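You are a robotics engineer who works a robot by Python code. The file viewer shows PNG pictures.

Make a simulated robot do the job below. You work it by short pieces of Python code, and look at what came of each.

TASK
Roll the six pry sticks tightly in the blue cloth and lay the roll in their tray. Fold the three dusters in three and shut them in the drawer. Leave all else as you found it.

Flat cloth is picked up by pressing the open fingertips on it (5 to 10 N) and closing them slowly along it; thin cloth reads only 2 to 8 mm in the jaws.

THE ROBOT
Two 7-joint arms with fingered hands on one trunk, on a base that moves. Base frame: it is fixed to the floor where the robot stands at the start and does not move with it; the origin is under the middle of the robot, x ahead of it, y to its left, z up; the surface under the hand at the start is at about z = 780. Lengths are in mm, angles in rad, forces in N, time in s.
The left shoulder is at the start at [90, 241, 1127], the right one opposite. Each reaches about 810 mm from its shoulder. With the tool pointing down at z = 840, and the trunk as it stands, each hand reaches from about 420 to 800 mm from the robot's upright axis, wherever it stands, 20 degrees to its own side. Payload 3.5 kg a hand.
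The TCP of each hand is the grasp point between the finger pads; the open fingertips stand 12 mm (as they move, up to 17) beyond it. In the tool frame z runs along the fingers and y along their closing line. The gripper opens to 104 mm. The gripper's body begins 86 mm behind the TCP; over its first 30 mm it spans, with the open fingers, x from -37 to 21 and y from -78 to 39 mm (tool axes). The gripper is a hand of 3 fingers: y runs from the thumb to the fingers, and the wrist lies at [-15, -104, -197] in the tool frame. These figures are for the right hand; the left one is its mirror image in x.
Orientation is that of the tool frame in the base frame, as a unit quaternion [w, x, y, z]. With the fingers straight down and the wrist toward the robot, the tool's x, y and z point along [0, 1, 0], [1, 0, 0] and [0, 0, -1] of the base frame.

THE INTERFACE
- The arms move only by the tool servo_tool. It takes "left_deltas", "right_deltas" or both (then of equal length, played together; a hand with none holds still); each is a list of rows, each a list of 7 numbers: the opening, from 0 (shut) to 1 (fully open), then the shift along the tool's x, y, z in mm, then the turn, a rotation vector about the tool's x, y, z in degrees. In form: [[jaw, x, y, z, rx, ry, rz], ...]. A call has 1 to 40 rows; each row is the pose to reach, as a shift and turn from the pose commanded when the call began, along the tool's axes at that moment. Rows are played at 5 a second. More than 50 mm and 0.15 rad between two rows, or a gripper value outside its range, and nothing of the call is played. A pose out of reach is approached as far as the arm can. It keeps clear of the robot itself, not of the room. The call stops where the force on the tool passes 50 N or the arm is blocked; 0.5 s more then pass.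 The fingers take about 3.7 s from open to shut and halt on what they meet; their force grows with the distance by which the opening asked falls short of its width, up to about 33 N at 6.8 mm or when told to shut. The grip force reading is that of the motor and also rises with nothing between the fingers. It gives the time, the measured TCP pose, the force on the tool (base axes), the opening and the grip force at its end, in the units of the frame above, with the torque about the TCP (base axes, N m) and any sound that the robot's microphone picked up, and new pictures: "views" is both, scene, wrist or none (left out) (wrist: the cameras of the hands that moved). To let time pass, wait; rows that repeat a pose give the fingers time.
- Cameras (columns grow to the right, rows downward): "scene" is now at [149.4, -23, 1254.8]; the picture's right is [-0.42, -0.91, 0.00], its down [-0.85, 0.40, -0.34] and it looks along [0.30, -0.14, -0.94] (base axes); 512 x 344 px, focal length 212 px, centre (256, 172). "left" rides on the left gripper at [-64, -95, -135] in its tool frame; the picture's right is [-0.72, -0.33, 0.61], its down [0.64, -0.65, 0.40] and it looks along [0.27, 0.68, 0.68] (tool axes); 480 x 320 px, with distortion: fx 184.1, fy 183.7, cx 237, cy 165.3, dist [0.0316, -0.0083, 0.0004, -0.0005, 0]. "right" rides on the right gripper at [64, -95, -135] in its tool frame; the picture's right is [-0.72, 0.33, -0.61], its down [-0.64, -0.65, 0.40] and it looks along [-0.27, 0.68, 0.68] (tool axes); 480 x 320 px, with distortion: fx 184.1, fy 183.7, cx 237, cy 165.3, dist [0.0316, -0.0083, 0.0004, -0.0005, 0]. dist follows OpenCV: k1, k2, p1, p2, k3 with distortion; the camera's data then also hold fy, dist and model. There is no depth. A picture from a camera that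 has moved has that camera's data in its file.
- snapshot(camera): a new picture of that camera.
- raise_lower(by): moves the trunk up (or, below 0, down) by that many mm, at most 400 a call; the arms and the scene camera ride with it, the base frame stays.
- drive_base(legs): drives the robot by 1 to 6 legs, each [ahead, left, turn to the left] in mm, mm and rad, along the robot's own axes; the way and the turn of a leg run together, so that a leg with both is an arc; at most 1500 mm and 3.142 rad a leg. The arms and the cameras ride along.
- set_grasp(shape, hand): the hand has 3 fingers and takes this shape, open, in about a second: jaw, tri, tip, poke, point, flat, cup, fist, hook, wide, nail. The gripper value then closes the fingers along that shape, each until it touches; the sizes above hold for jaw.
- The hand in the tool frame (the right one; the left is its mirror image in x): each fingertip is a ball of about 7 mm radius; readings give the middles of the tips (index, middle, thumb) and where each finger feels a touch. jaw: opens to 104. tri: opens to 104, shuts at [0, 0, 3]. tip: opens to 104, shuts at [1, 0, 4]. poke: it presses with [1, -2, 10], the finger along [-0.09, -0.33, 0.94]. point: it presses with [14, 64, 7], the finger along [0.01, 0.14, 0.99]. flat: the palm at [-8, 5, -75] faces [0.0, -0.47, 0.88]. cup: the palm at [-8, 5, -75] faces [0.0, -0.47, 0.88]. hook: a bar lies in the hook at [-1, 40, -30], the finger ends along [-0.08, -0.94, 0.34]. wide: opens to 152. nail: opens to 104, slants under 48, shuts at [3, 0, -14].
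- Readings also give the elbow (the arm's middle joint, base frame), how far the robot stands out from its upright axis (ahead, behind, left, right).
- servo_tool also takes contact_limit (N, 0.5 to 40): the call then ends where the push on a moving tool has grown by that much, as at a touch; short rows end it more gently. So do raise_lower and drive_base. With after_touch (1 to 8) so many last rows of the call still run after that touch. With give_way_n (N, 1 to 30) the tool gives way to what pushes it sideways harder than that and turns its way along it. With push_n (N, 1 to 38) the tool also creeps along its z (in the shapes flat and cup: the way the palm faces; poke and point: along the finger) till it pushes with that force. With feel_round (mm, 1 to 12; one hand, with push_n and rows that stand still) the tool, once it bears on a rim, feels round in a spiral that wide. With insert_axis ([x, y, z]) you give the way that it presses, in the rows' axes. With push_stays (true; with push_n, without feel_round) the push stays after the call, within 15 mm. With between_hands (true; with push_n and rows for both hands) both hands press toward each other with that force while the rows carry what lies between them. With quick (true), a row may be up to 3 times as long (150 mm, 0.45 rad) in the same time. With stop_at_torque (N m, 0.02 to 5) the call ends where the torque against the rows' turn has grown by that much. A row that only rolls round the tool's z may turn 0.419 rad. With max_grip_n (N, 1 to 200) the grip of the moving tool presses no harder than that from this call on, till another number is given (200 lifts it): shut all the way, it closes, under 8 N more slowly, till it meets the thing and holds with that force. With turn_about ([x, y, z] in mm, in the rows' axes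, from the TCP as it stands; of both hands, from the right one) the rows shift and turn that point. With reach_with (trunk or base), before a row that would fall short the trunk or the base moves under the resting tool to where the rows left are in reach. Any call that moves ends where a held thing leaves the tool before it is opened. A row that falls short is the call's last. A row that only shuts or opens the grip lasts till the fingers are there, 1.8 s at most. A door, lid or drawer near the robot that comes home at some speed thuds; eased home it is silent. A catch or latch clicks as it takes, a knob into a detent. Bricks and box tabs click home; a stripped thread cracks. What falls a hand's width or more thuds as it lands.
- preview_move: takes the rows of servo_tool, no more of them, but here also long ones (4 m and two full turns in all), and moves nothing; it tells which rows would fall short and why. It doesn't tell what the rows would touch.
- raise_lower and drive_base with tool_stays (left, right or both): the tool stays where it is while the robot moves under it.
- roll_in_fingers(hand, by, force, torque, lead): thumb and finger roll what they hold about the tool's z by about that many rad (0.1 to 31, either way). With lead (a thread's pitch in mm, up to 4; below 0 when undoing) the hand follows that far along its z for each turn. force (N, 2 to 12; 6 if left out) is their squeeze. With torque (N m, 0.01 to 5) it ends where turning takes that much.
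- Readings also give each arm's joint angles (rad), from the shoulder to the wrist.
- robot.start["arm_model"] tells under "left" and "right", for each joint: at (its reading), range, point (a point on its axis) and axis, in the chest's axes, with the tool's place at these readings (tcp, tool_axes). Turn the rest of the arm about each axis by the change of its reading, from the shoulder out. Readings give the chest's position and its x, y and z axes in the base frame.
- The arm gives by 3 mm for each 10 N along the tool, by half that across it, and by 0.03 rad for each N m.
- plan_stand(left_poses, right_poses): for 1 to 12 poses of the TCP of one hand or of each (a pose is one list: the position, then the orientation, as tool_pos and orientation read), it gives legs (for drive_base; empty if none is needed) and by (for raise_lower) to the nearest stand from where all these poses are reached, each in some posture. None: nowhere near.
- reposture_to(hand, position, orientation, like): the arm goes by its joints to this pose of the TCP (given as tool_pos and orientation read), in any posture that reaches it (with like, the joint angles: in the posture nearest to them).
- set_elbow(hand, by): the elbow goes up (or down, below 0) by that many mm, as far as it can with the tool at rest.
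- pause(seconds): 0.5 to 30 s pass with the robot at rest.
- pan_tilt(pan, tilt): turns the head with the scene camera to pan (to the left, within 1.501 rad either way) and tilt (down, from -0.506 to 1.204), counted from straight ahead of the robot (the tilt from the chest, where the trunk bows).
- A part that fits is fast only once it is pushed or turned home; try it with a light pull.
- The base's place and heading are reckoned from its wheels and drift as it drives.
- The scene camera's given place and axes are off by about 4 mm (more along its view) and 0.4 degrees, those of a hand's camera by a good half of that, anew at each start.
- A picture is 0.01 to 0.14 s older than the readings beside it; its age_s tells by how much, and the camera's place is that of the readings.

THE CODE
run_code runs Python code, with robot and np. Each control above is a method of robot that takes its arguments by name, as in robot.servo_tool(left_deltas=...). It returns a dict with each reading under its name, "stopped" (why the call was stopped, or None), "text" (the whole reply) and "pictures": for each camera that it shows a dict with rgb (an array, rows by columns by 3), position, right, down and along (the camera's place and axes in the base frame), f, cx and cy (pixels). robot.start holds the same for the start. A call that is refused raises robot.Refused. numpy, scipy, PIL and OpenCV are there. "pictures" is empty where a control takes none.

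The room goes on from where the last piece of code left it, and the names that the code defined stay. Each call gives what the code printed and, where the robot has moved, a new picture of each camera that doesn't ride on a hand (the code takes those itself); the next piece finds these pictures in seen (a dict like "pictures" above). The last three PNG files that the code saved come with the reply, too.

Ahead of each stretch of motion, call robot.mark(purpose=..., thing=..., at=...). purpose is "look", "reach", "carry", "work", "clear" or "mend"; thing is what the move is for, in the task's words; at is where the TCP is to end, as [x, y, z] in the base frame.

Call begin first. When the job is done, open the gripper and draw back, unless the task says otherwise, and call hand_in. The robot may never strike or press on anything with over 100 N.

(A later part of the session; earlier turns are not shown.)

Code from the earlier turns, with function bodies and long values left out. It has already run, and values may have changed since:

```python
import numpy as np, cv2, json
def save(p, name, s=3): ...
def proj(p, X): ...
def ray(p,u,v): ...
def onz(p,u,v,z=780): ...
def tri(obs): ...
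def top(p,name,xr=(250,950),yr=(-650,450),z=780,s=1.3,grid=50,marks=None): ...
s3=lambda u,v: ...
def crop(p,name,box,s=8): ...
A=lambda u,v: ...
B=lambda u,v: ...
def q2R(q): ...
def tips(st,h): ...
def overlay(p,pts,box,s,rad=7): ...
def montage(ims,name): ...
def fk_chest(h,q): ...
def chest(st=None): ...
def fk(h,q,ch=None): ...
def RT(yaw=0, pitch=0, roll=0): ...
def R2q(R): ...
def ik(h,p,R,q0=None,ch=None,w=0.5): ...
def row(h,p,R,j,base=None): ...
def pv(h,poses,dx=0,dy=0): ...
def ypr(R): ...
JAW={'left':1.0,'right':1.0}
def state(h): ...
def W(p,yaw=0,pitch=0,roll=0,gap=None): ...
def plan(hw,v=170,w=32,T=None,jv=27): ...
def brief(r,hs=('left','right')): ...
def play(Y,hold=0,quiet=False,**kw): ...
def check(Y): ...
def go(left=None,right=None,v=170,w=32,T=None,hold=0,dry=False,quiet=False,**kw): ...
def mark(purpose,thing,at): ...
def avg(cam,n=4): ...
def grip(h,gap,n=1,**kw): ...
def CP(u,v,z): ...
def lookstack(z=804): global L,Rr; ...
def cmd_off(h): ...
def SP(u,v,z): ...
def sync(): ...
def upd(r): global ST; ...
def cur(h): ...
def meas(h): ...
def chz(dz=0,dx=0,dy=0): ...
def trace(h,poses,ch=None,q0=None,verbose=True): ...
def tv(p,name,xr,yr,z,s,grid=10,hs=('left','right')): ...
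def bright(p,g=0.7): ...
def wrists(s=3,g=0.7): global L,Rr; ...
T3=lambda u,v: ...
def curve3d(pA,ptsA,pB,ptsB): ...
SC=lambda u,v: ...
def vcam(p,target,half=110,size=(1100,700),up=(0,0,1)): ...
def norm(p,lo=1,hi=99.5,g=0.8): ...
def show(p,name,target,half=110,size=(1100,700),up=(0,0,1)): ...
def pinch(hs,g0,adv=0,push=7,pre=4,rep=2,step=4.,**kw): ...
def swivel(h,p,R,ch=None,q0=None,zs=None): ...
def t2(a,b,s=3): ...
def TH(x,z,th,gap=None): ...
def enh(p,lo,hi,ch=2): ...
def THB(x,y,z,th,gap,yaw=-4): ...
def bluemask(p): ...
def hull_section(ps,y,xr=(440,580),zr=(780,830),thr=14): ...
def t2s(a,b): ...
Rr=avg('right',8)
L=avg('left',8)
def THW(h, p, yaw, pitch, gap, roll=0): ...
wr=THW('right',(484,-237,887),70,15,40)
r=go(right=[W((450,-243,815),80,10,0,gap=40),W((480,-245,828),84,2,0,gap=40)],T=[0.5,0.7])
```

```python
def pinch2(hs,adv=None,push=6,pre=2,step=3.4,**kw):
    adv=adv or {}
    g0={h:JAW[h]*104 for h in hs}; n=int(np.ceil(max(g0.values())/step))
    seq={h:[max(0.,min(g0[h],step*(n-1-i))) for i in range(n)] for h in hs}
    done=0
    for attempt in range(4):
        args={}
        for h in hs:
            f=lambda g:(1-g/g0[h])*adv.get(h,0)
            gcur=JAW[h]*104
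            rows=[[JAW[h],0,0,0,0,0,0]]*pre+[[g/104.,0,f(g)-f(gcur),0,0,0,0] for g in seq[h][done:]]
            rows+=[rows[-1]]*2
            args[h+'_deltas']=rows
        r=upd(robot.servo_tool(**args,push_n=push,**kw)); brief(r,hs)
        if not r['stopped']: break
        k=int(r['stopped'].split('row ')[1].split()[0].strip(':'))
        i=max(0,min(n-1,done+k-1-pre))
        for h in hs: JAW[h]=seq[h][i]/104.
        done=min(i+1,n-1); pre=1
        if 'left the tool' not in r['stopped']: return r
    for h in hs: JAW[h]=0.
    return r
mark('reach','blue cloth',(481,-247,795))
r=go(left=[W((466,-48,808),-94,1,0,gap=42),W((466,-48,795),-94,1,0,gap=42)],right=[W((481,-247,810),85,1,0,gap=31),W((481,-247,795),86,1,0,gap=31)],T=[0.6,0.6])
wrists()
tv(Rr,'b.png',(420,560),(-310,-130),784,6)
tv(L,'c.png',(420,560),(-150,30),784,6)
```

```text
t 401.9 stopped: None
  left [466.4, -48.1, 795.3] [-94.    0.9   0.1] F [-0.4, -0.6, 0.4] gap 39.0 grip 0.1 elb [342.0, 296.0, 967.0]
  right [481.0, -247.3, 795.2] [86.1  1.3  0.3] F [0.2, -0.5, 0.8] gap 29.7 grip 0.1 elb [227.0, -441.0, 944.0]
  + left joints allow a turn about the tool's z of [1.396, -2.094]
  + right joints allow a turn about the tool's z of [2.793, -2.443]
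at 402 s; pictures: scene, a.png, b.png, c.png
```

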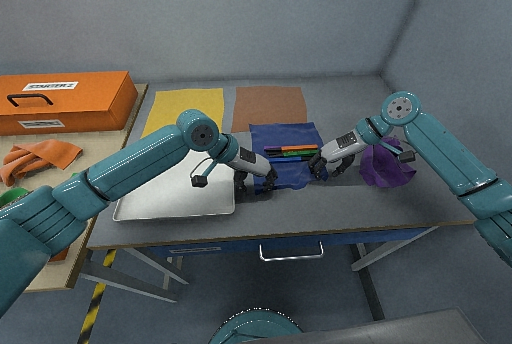

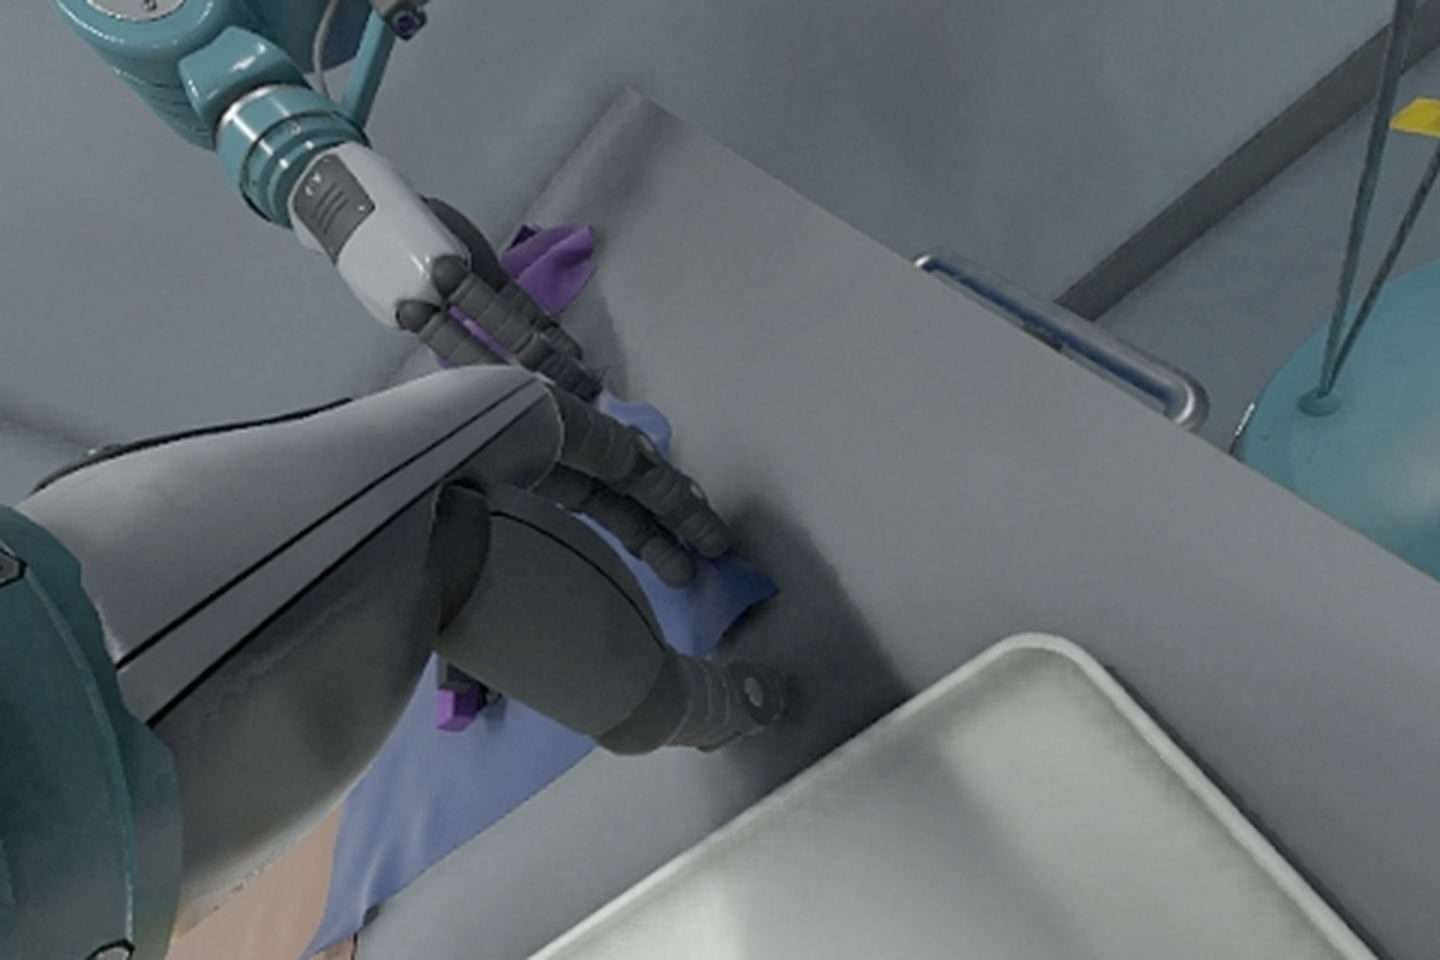

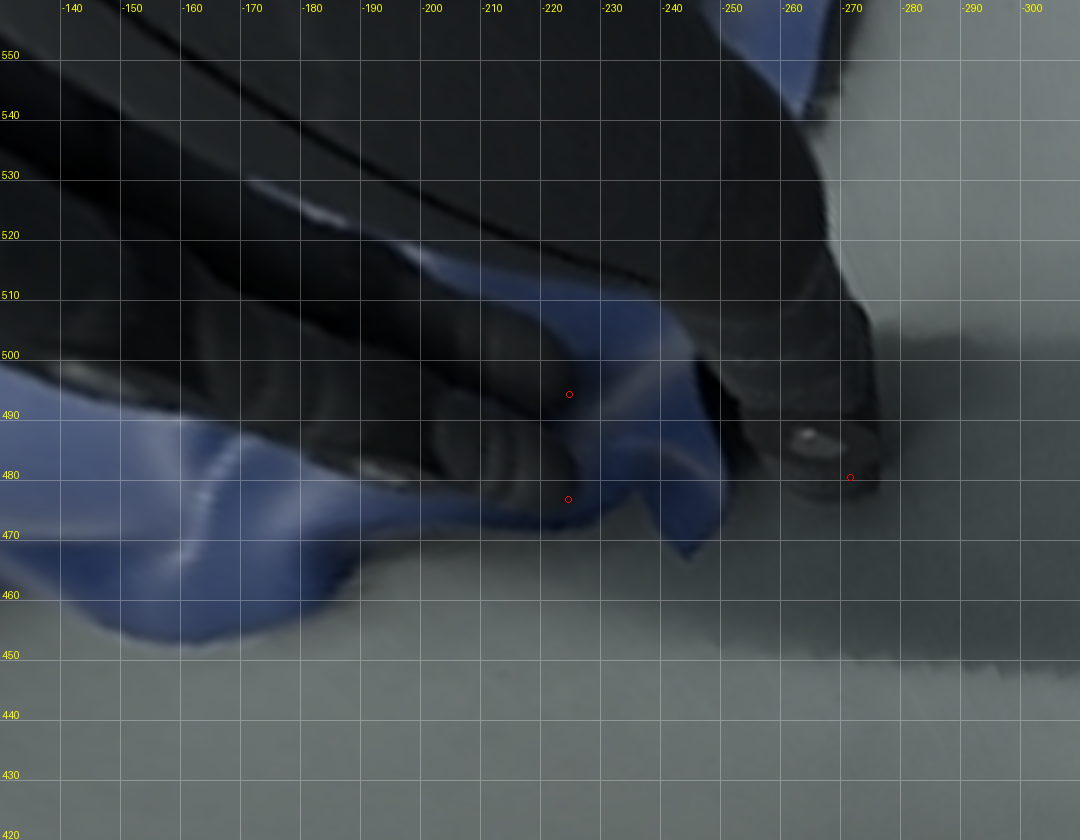

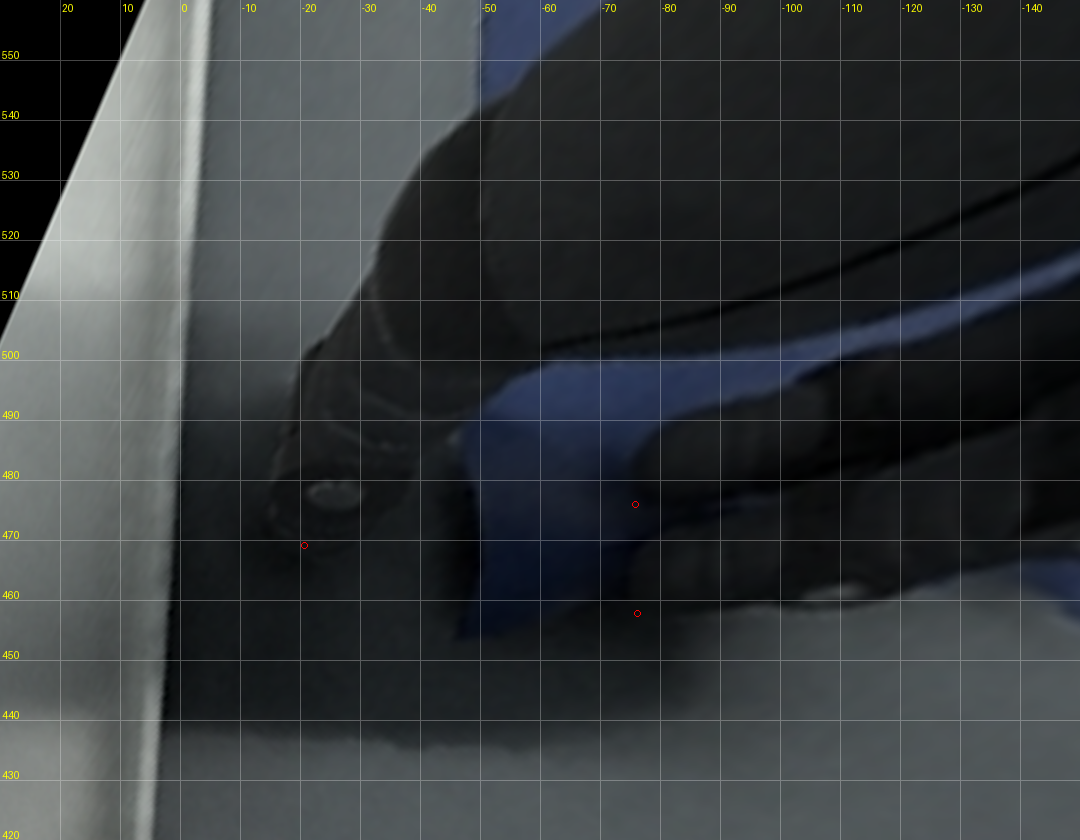

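```python
def pinch2(hs,adv=None,push=6,pre=2,step=3.4,shift=None,**kw):
    adv=adv or {}; shift=shift or {}
    g0={h:JAW[h]*104 for h in hs}; n=int(np.ceil(max(g0.values())/step))
    seq={h:[max(0.,min(g0[h],step*(n-1-i))) for i in range(n)] for h in hs}
    done=0
    for attempt in range(4):
        args={}
        for h in hs:
            f=lambda g:(1-g/g0[h])*adv.get(h,0)
            gcur=JAW[h]*104
            s=cur(h)[1].T@np.r_[shift.get(h,(0,0)),0.] if attempt==0 else np.zeros(3)
            rows=[[JAW[h],s[0],s[1],s[2],0,0,0]]*pre+[[g/104.,s[0],s[1]+f(g)-f(gcur),s[2],0,0,0] for g in seq[h][done:]]
            rows+=[rows[-1]]*2
            args[h+'_deltas']=[[float(v) for v in x] for x in rows]
        r=upd(robot.servo_tool(**args,push_n=push,**kw)); brief(r,hs)
        if not r['stopped']: break
        k=int(r['stopped'].split('row ')[1].split()[0].strip(':'))
        i=max(0,min(n-1,done+k-1-pre))
        for h in hs: JAW[h]=seq[h][i]/104.
        done=min(i+1,n-1); pre=1
        if 'left the tool' not in r['stopped']: return r
    for h in hs: JAW[h]=0.
    return r
mark('work','blue cloth',(470,-56,791))
r=pinch2(['left','right'],adv={'left':8,'right':3},push=6,pre=3,shift={'left':(4,0),'right':(1,0)},max_grip_n=200)
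wrists()
```

```text
t 407.8 stopped: None
  left [469.4, -57.1, 790.7] [-94.    1.4  -0.2] F [0.1, -1.0, 5.9] gap 2.1 grip 33.6 elb [343.0, 286.0, 965.0]
  right [483.0, -243.2, 792.0] [86.   1.4  0. ] F [0.8, 1.5, 5.7] gap 1.5 grip 33.1 elb [228.0, -438.0, 942.0]
  + left_mean force [0.24, -0.95, 5.6]
  + right_mean force [0.81, 1.46, 5.66]
  + left joints allow a turn about the tool's z of [1.222, -2.094]
  + right joints allow a turn about the tool's z of [2.793, -2.443]
at 408 s; pictures: scene, a.png, b.png
```

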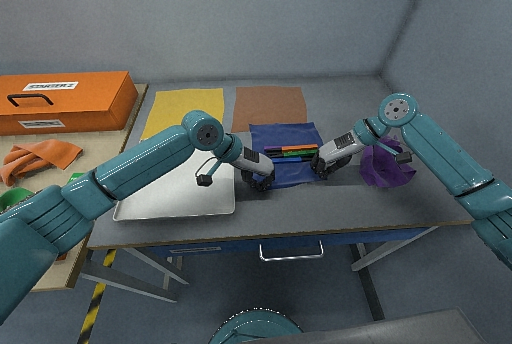

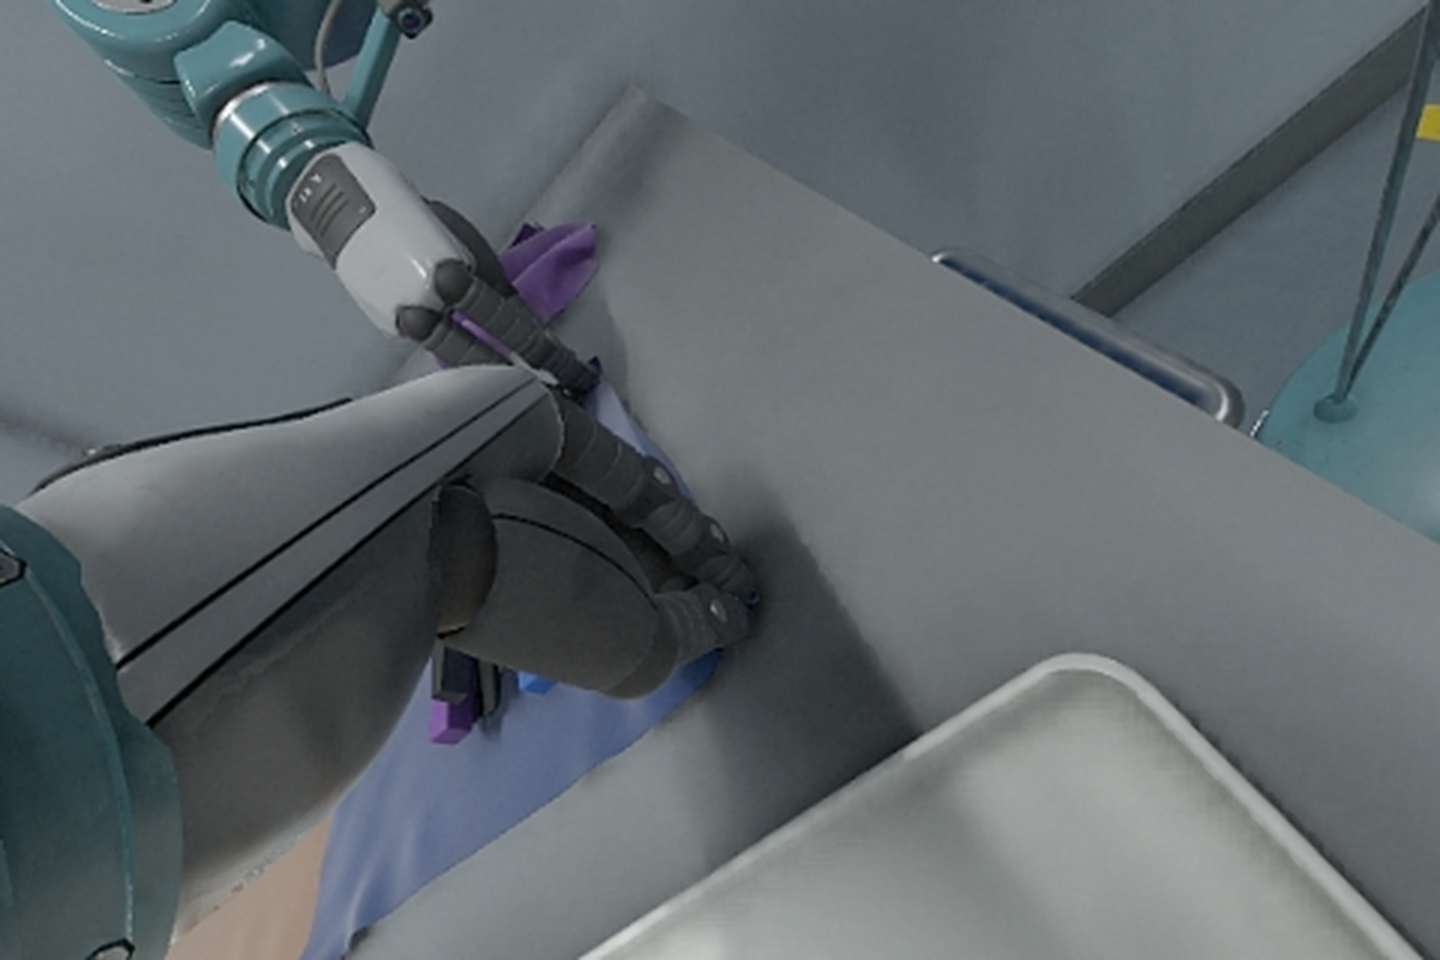

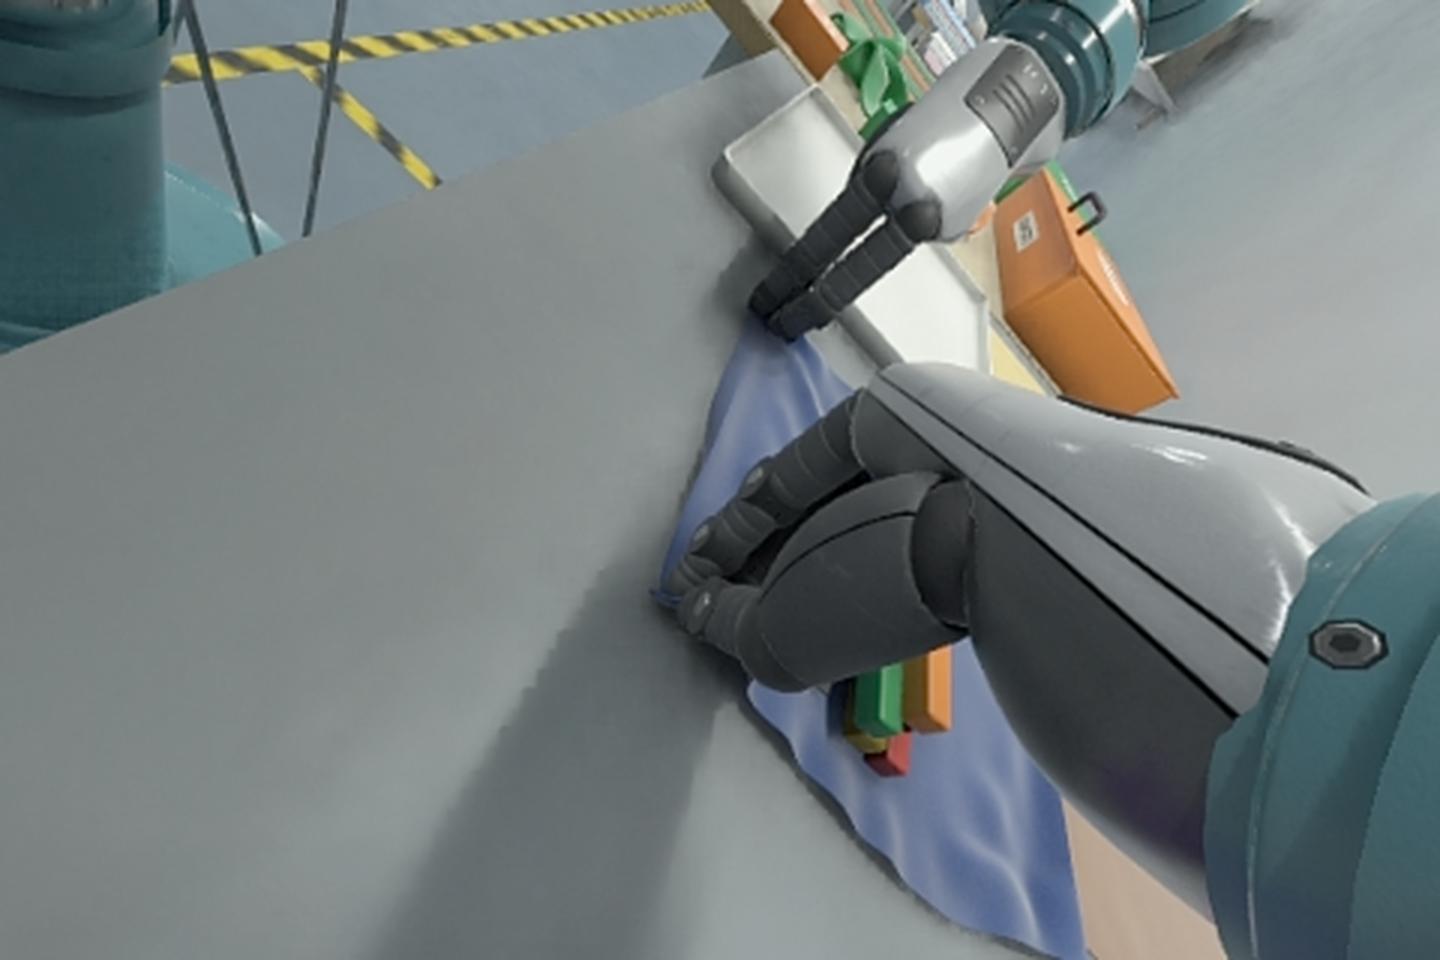

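```python
mark('work','blue cloth',(445,-250,806))
r=go(left=[W((467,-59,801),-94,1,0),W((459,-65,806),-94,1,0)],right=[W((474,-244,802),86,1,0),W((445,-249,806),86,1,0)],T=[0.5,0.9])
wrists()
p=avg('scene',6); top(p,'c.png',xr=(400,760),yr=(-340,0),z=785,s=3,grid=20)
```

```text
t 409.7 stopped: None
  left [458.8, -65.0, 805.1] [-94.    0.9  -0.2] F [0.1, -0.2, -0.2] gap 2.1 grip 32.9 elb [346.0, 284.0, 969.0]
  right [445.0, -249.0, 806.3] [86.   0.8  0. ] F [0.8, 0.5, 0.0] gap 1.2 grip 33.2 elb [198.0, -461.0, 949.0]
  + left joints allow a turn about the tool's z of [1.396, -1.92]
  + right joints allow a turn about the tool's z of [2.618, -2.618]
at 410 s; pictures: scene, a.png, b.png, c.png
```

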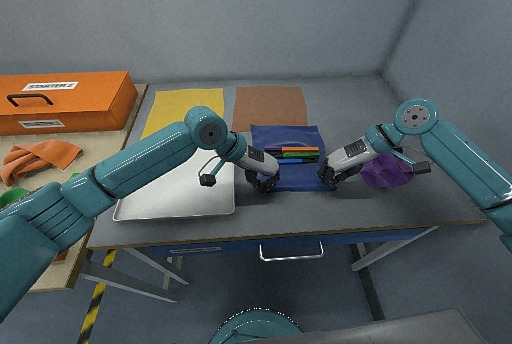

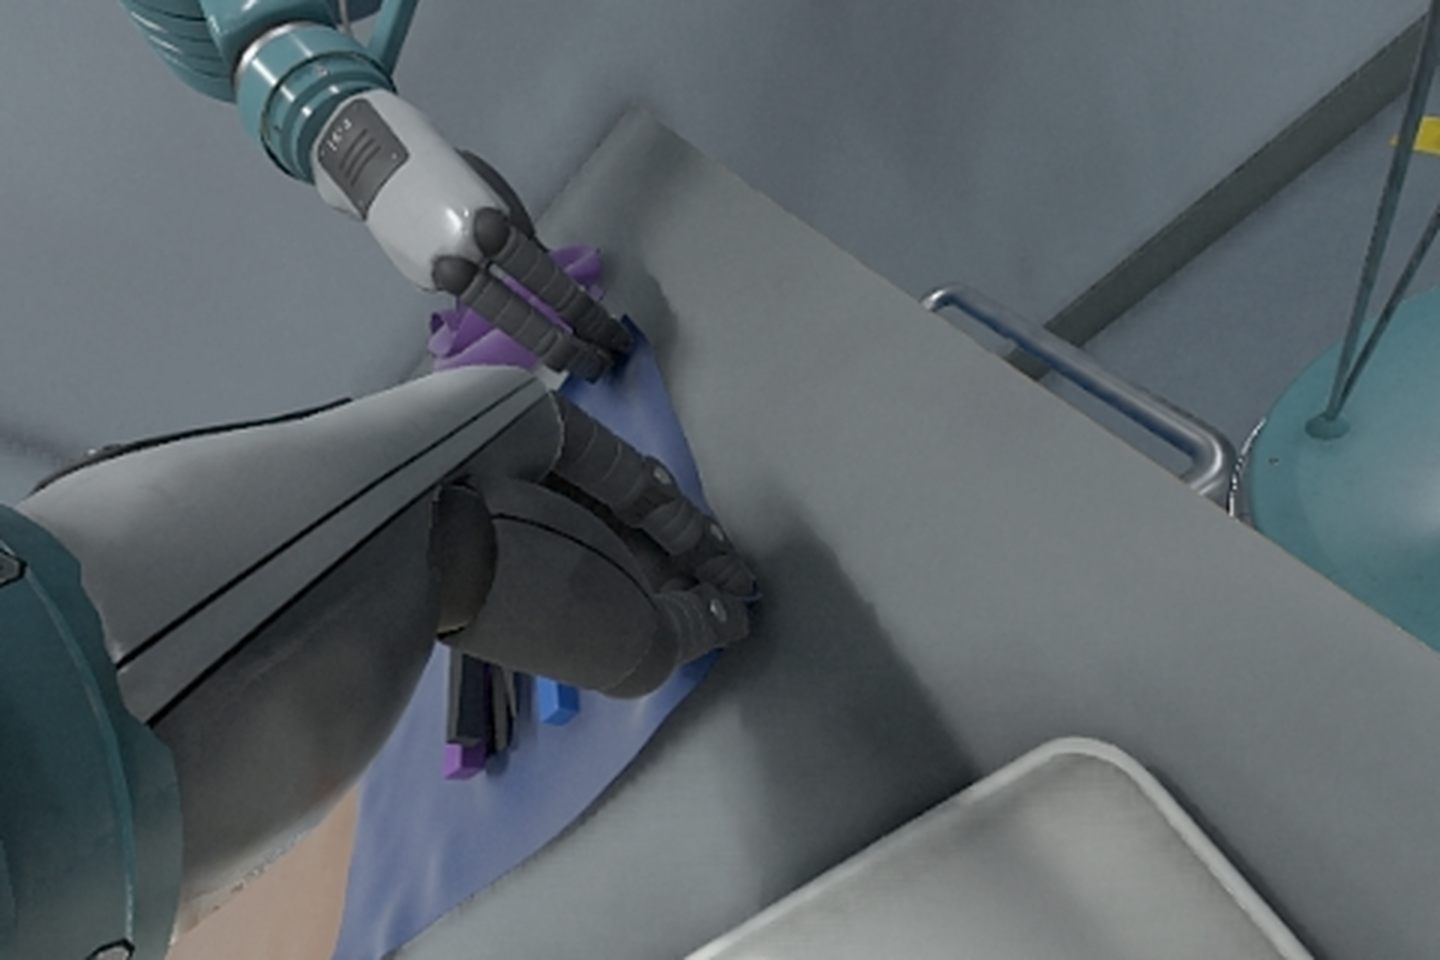

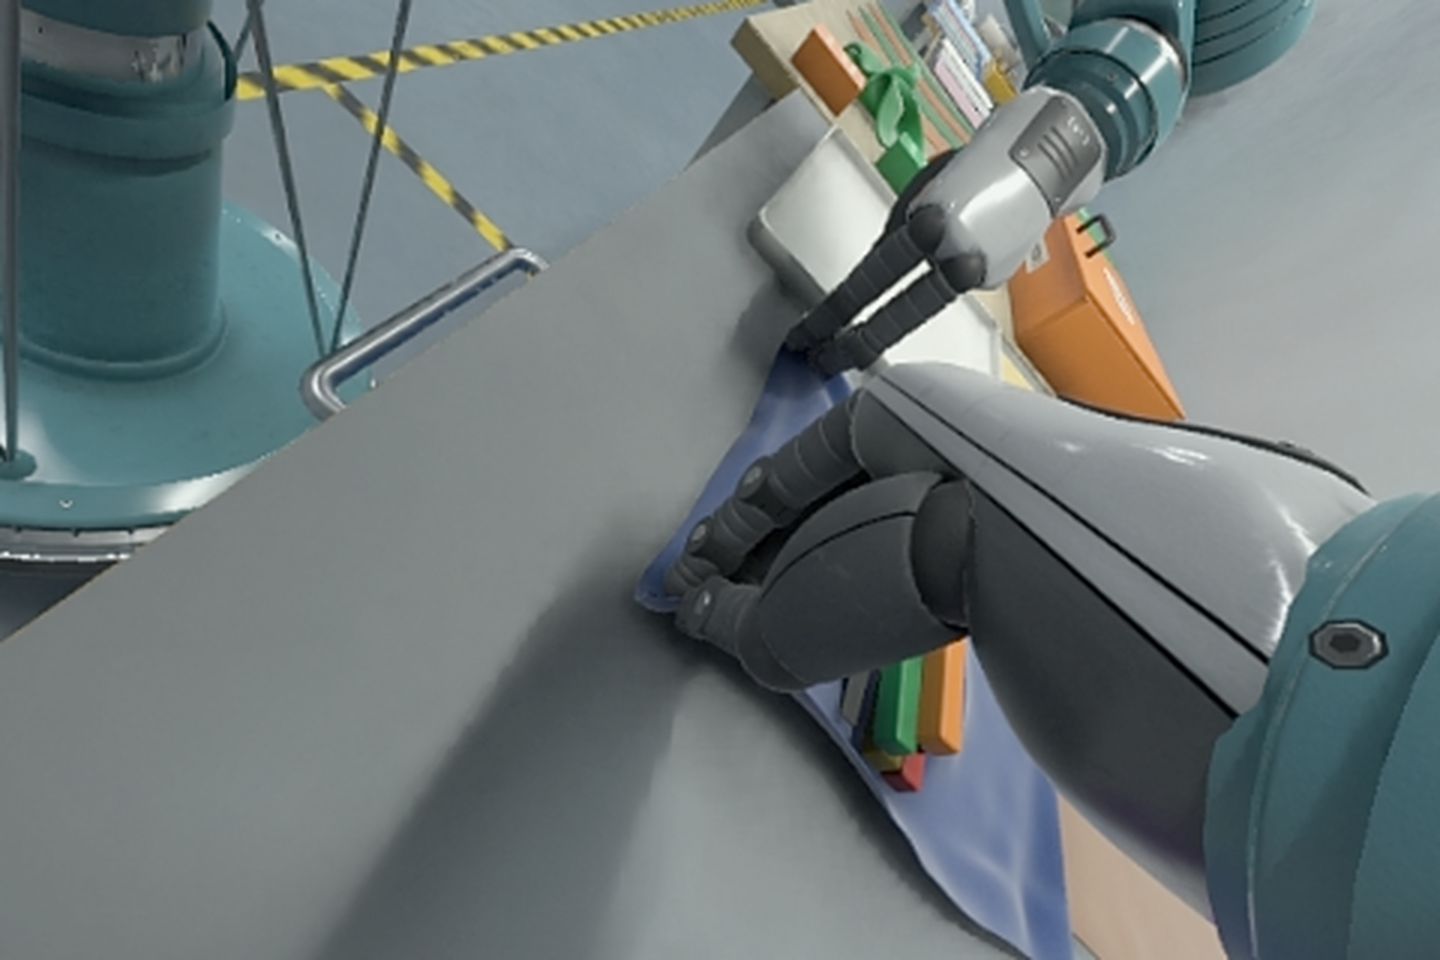

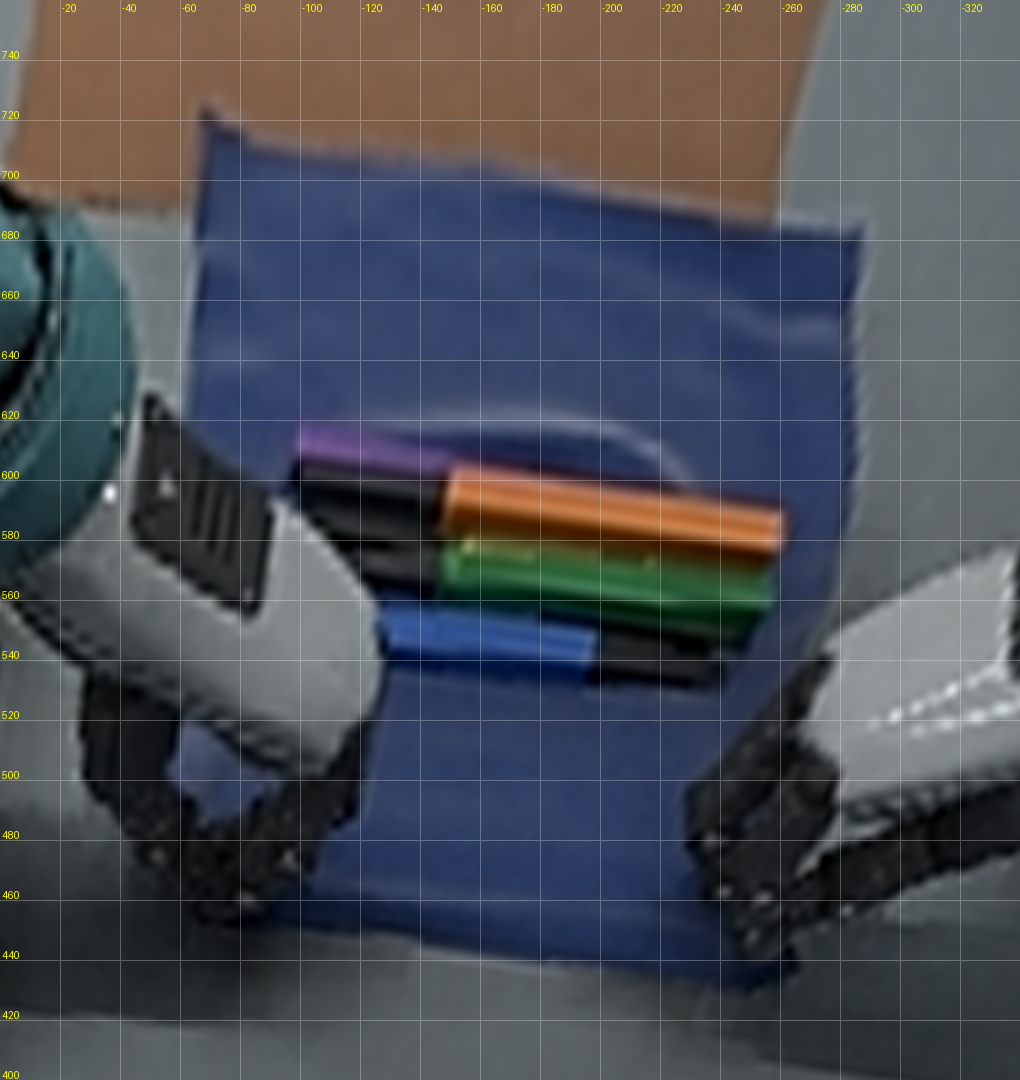

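```python
mark('work','blue cloth',(376,-247,804))
r=go(left=[W((378,-61,804),-93,1,0)],right=[W((376,-247,804),87,1,0)],T=[2.0])
wrists()
p=avg('scene',6); top(p,'c.png',xr=(340,700),yr=(-340,0),z=785,s=3,grid=20)
```

```text
t 412.2 stopped: None
  left [377.7, -61.0, 804.1] [-92.9   0.9   0. ] F [0.4, -0.9, -0.1] gap 2.1 grip 32.9 elb [325.0, 311.1, 948.0]
  right [376.2, -247.4, 804.5] [87.   0.8 -0.1] F [1.6, 0.3, -0.2] gap 1.2 grip 32.7 elb [144.0, -492.0, 966.0]
  + left joints allow a turn about the tool's z of [2.967, -1.745]
  + right joints allow a turn about the tool's z of [1.222, -2.967]
at 412 s; pictures: scene, a.png, b.png, c.png
```

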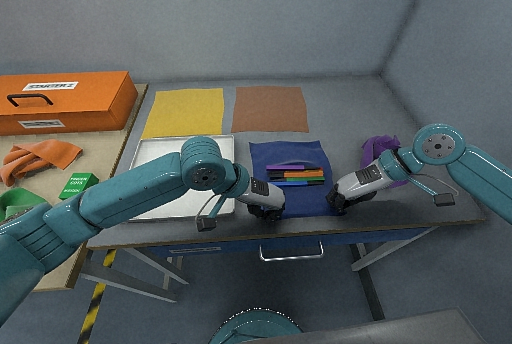

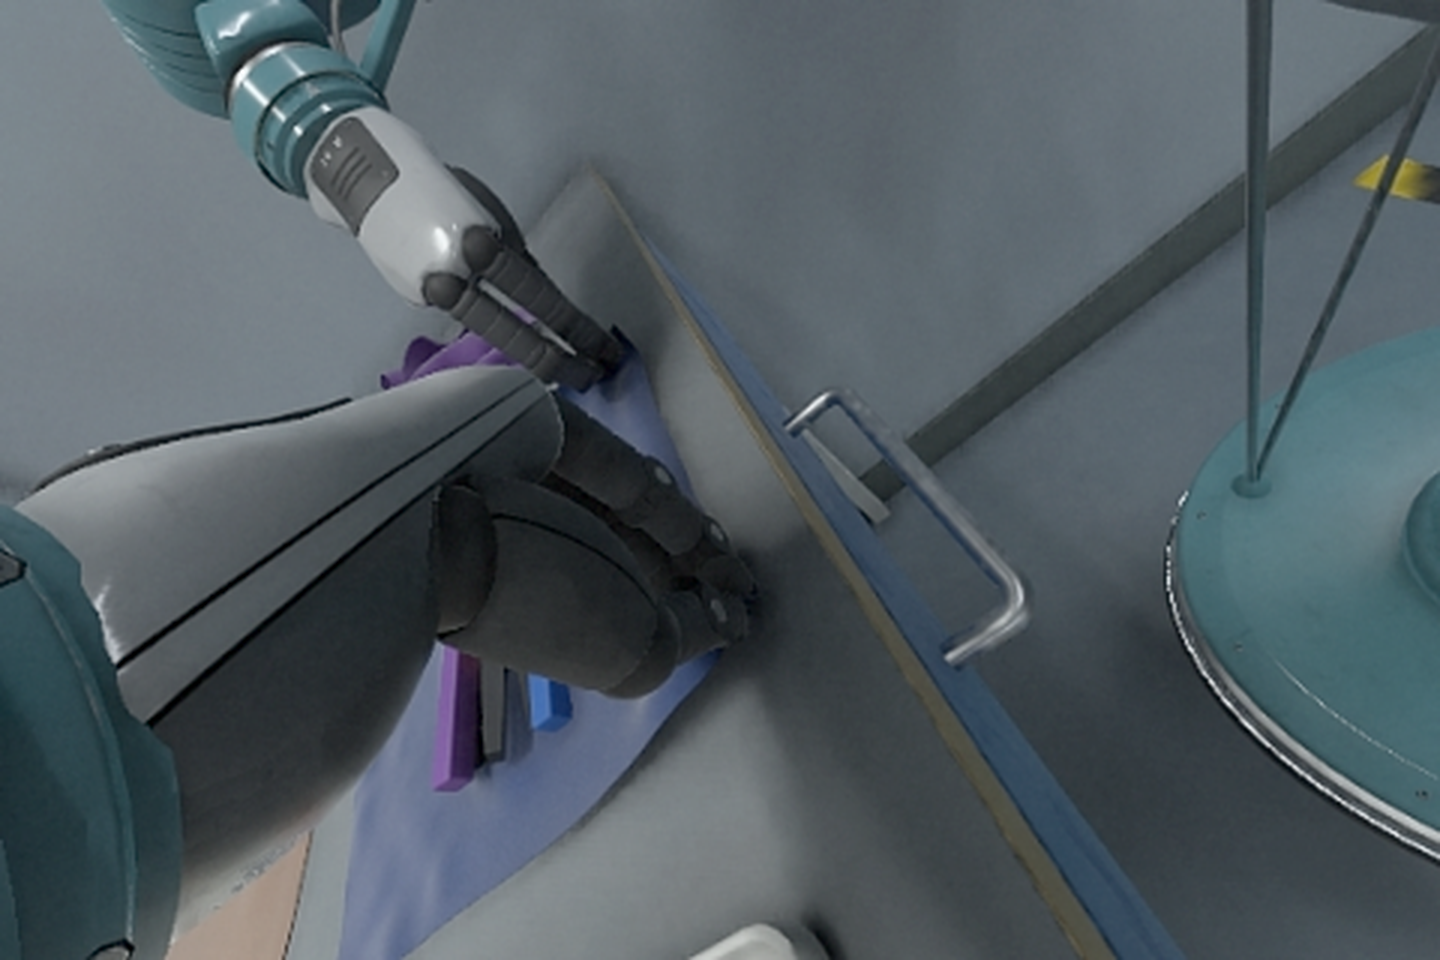

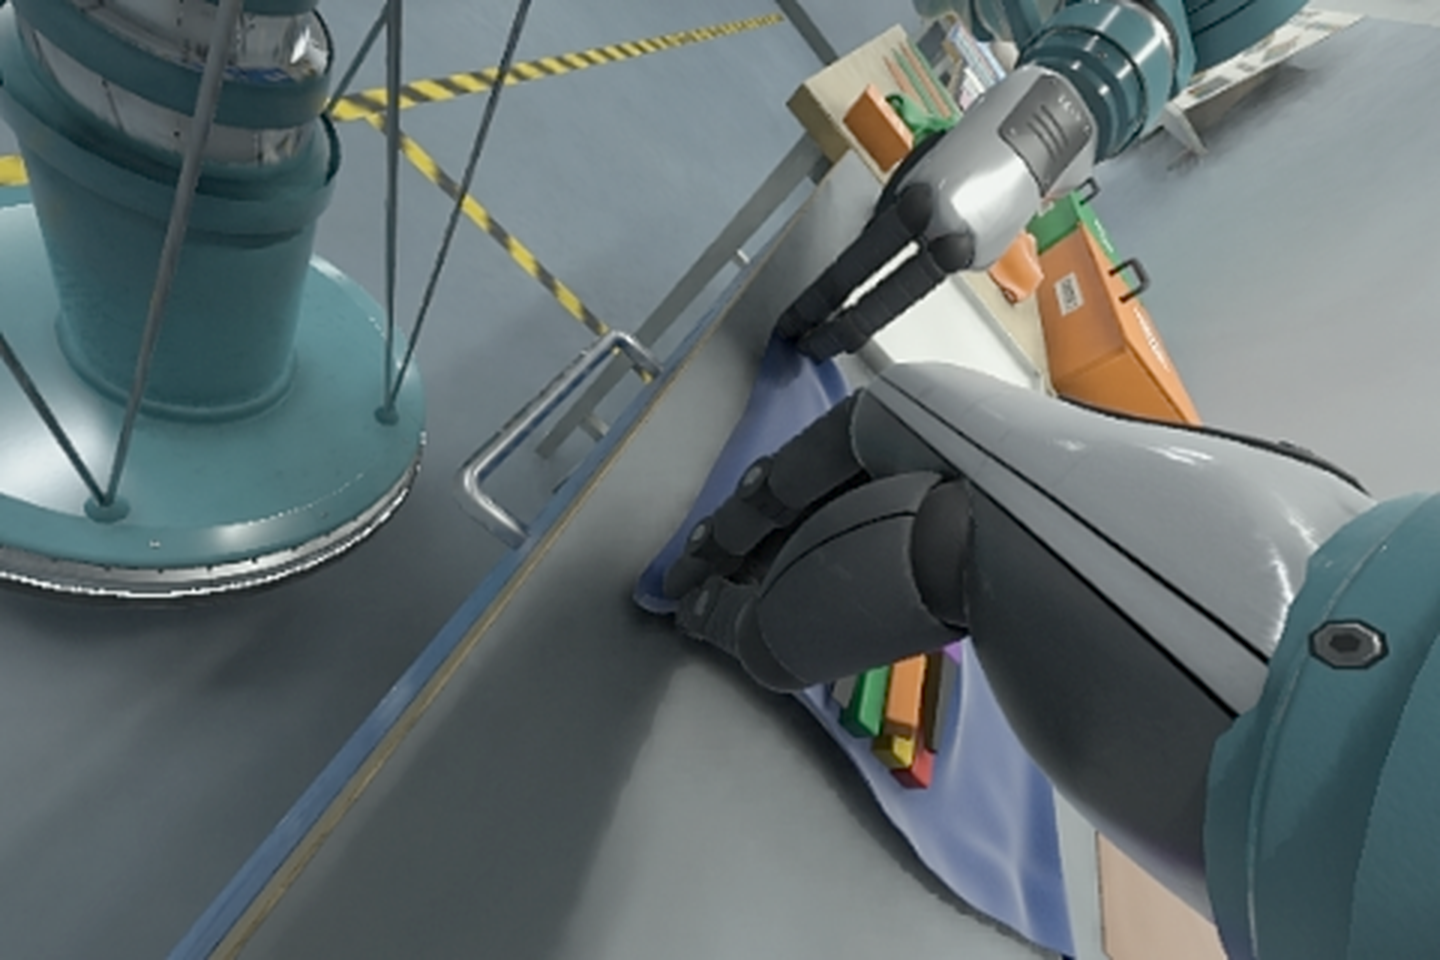

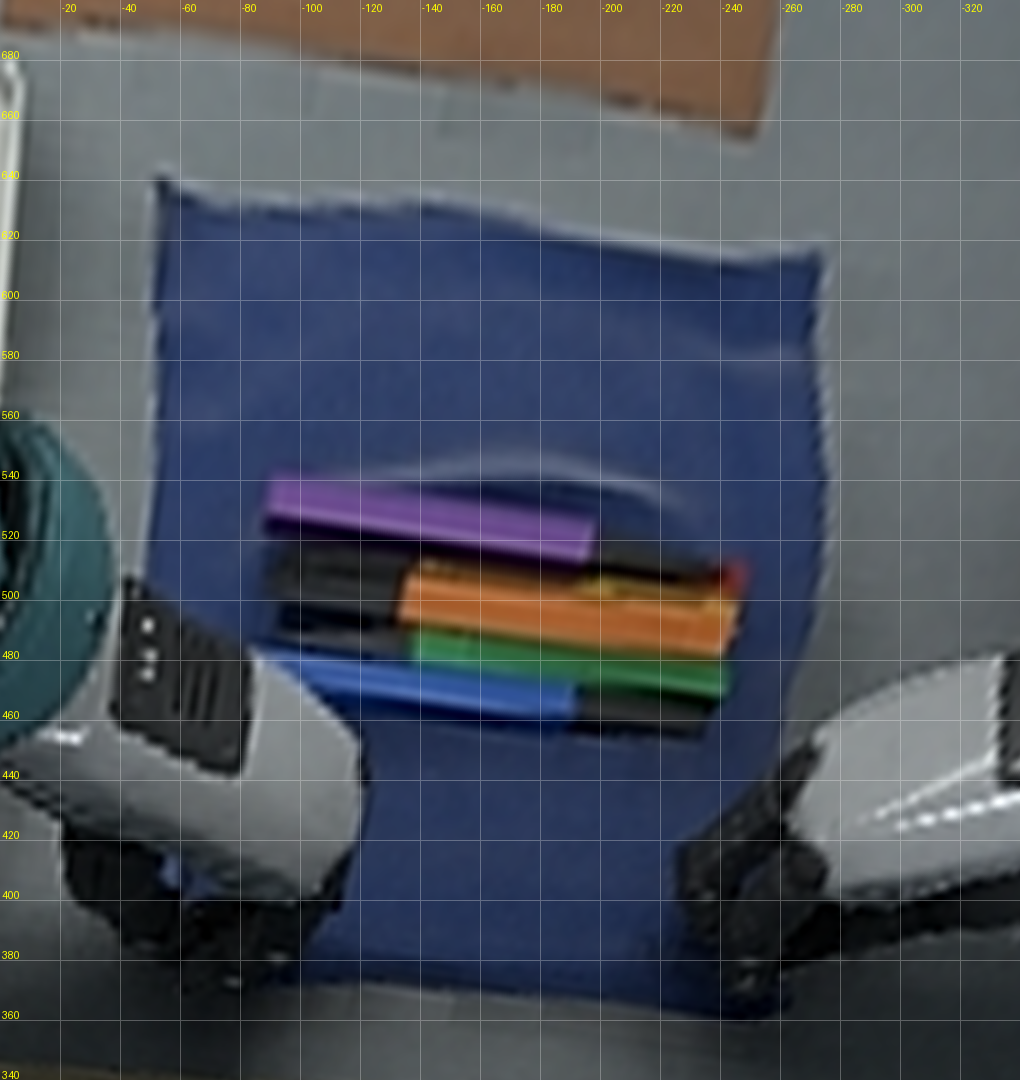

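```python
for nm,a,b in [('handle right bend',(835,397),(470,478)),('handle left bend',(1015,610),(620,342)),('right foot',(790,427),(520,541)),('left foot',(952,657),(658,368))]:
    print(nm,t2(a,b))
HL,HR=L,Rr
show(L,'a.png',(500,-95,793),half=50)
show(Rr,'b.png',(490,-240,793),half=50)
p=avg('scene',8); top(p,'c.png',xr=(430,570),yr=(-280,-50),z=798,s=5.5,grid=10)
```

```text
handle right bend (array([ 301.06978444, -194.85753696,  705.05380115]), array([2.8, 2.8]))
handle left bend (array([314.04457949, -44.7523696 , 701.9320087 ]), array([1.8, 1.8]))
right foot (array([ 333.46825886, -205.21147009,  702.39537198]), array([0.8, 0.8]))
left foot (array([343.41746598, -43.27299462, 705.7942403 ]), array([2.2, 2.2]))
at 412 s; pictures: a.png, b.png, c.png
```

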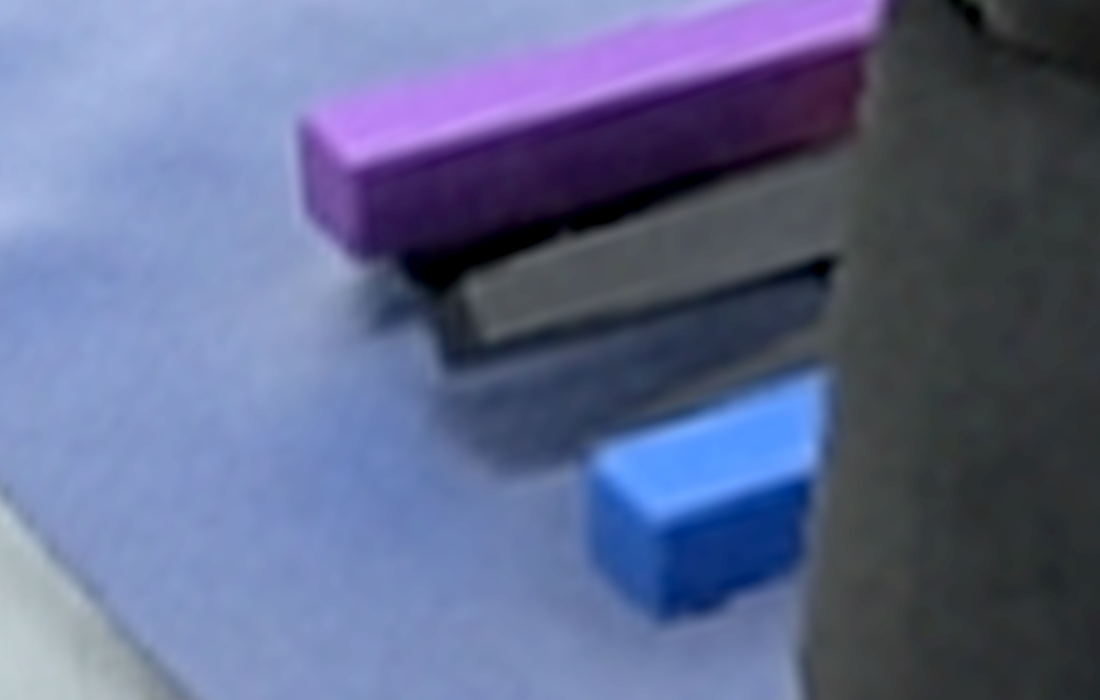

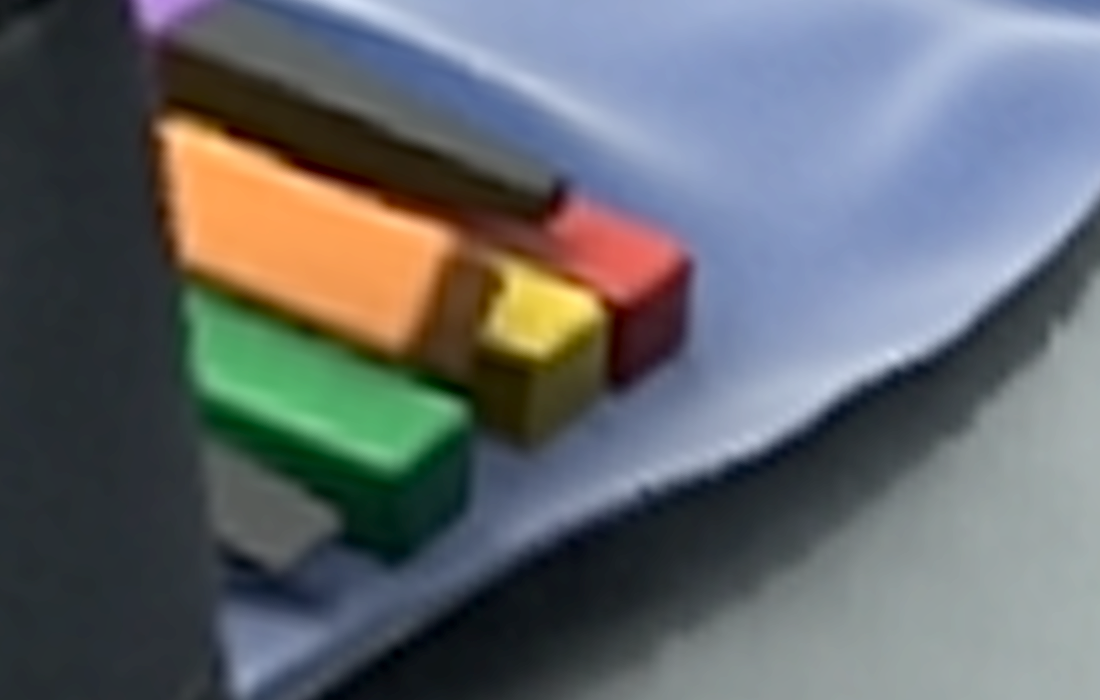

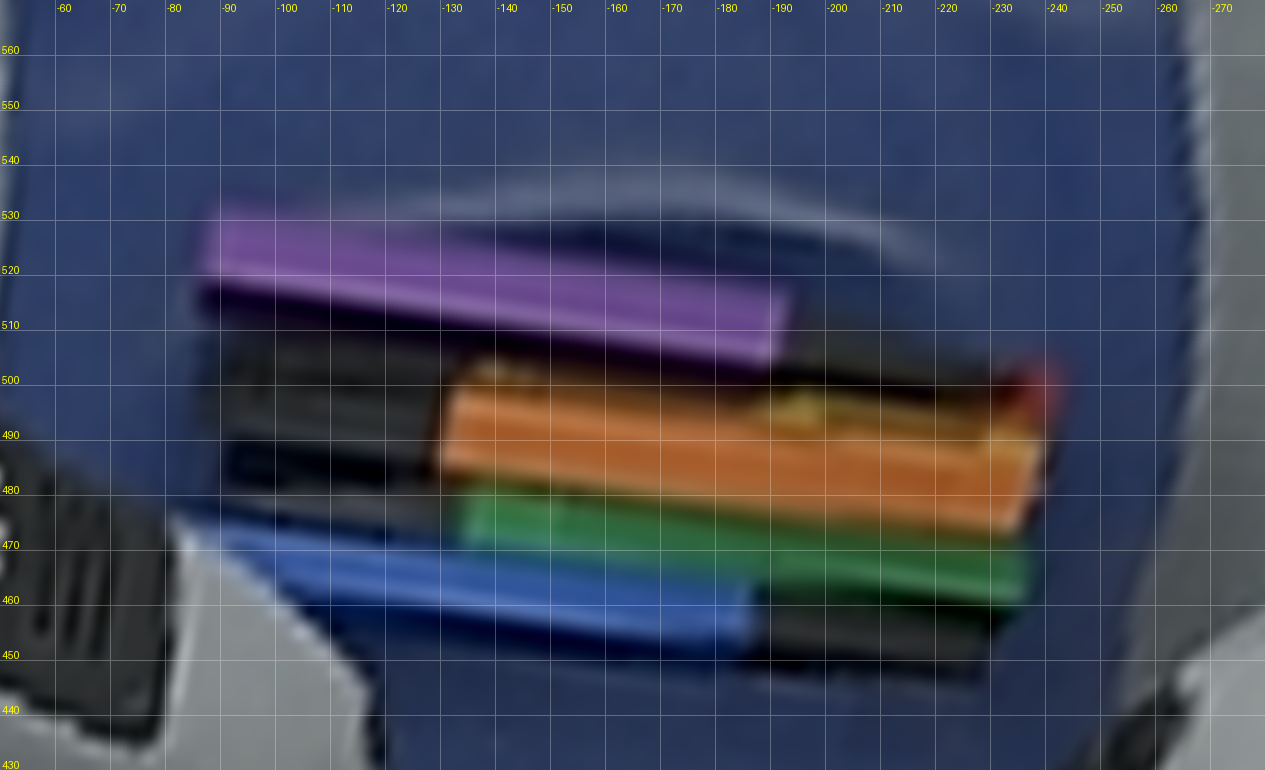

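```python
ya=np.radians(-6); U=np.array([np.cos(ya),np.sin(ya)]); V=np.array([-np.sin(ya),np.cos(ya)]); O=np.array([463.,-162.])
def P(u,v,z): return np.r_[O+u*U+v*V,z]
def pair(l,r,vc=0,d=186.3,yl=-94,yr=86,pl=1,pr=1):
    w=np.sqrt(d*d-(l[0]-r[0])**2-(l[1]-r[1])**2)/2
    return W(P(l[0],vc+w,l[1]),yl,pl,0),W(P(r[0],vc-w,r[1]),yr,pr,0)
Ll,Lr=99,77.5
wl=[];wr=[]
for th,b,vc in [(30,0,-1),(52,2,0),(72,7,1),(90,13,1.5)]:
    t=np.radians(th)
    a,c=pair((2+b-(Ll+b)*np.cos(t),786+(Ll+b)*np.sin(t)),(-2+b-(Lr+b)*np.cos(t),786+(Lr+b)*np.sin(t)),vc)
    wl.append(a);wr.append(c); print(a[:3].round(),c[:3].round())
mark('work','blue cloth',wr[-1])
r=go(left=wl,right=wr,T=[0.7,0.6,0.7,0.7])
wrists()
p=avg('scene',6); show(p,'c.png',(490,-162,800),half=140)
```

```text
[389. -62. 836.] [ 384. -248.  825.]
[415. -64. 866.] [ 405. -249.  849.]
[449. -66. 887.] [ 432. -251.  866.]
[488. -70. 898.] [ 464. -254.  876.]
t 415.4 stopped: None
  left [487.8, -70.3, 897.6] [-94.4   1.    0.3] F [-0.7, -0.8, -0.5] gap 2.1 grip 33.1 elb [371.0, 266.0, 1015.0]
  right [464.7, -253.4, 875.9] [86.   1.1  0. ] F [0.3, 0.7, -0.2] gap 1.2 grip 33.0 elb [229.0, -462.0, 973.0]
  + left joints allow a turn about the tool's z of [1.222, -2.967]
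  + right joints allow a turn about the tool's z of [3.316, -2.443]
at 415 s; pictures: scene, a.png, b.png, c.png
```

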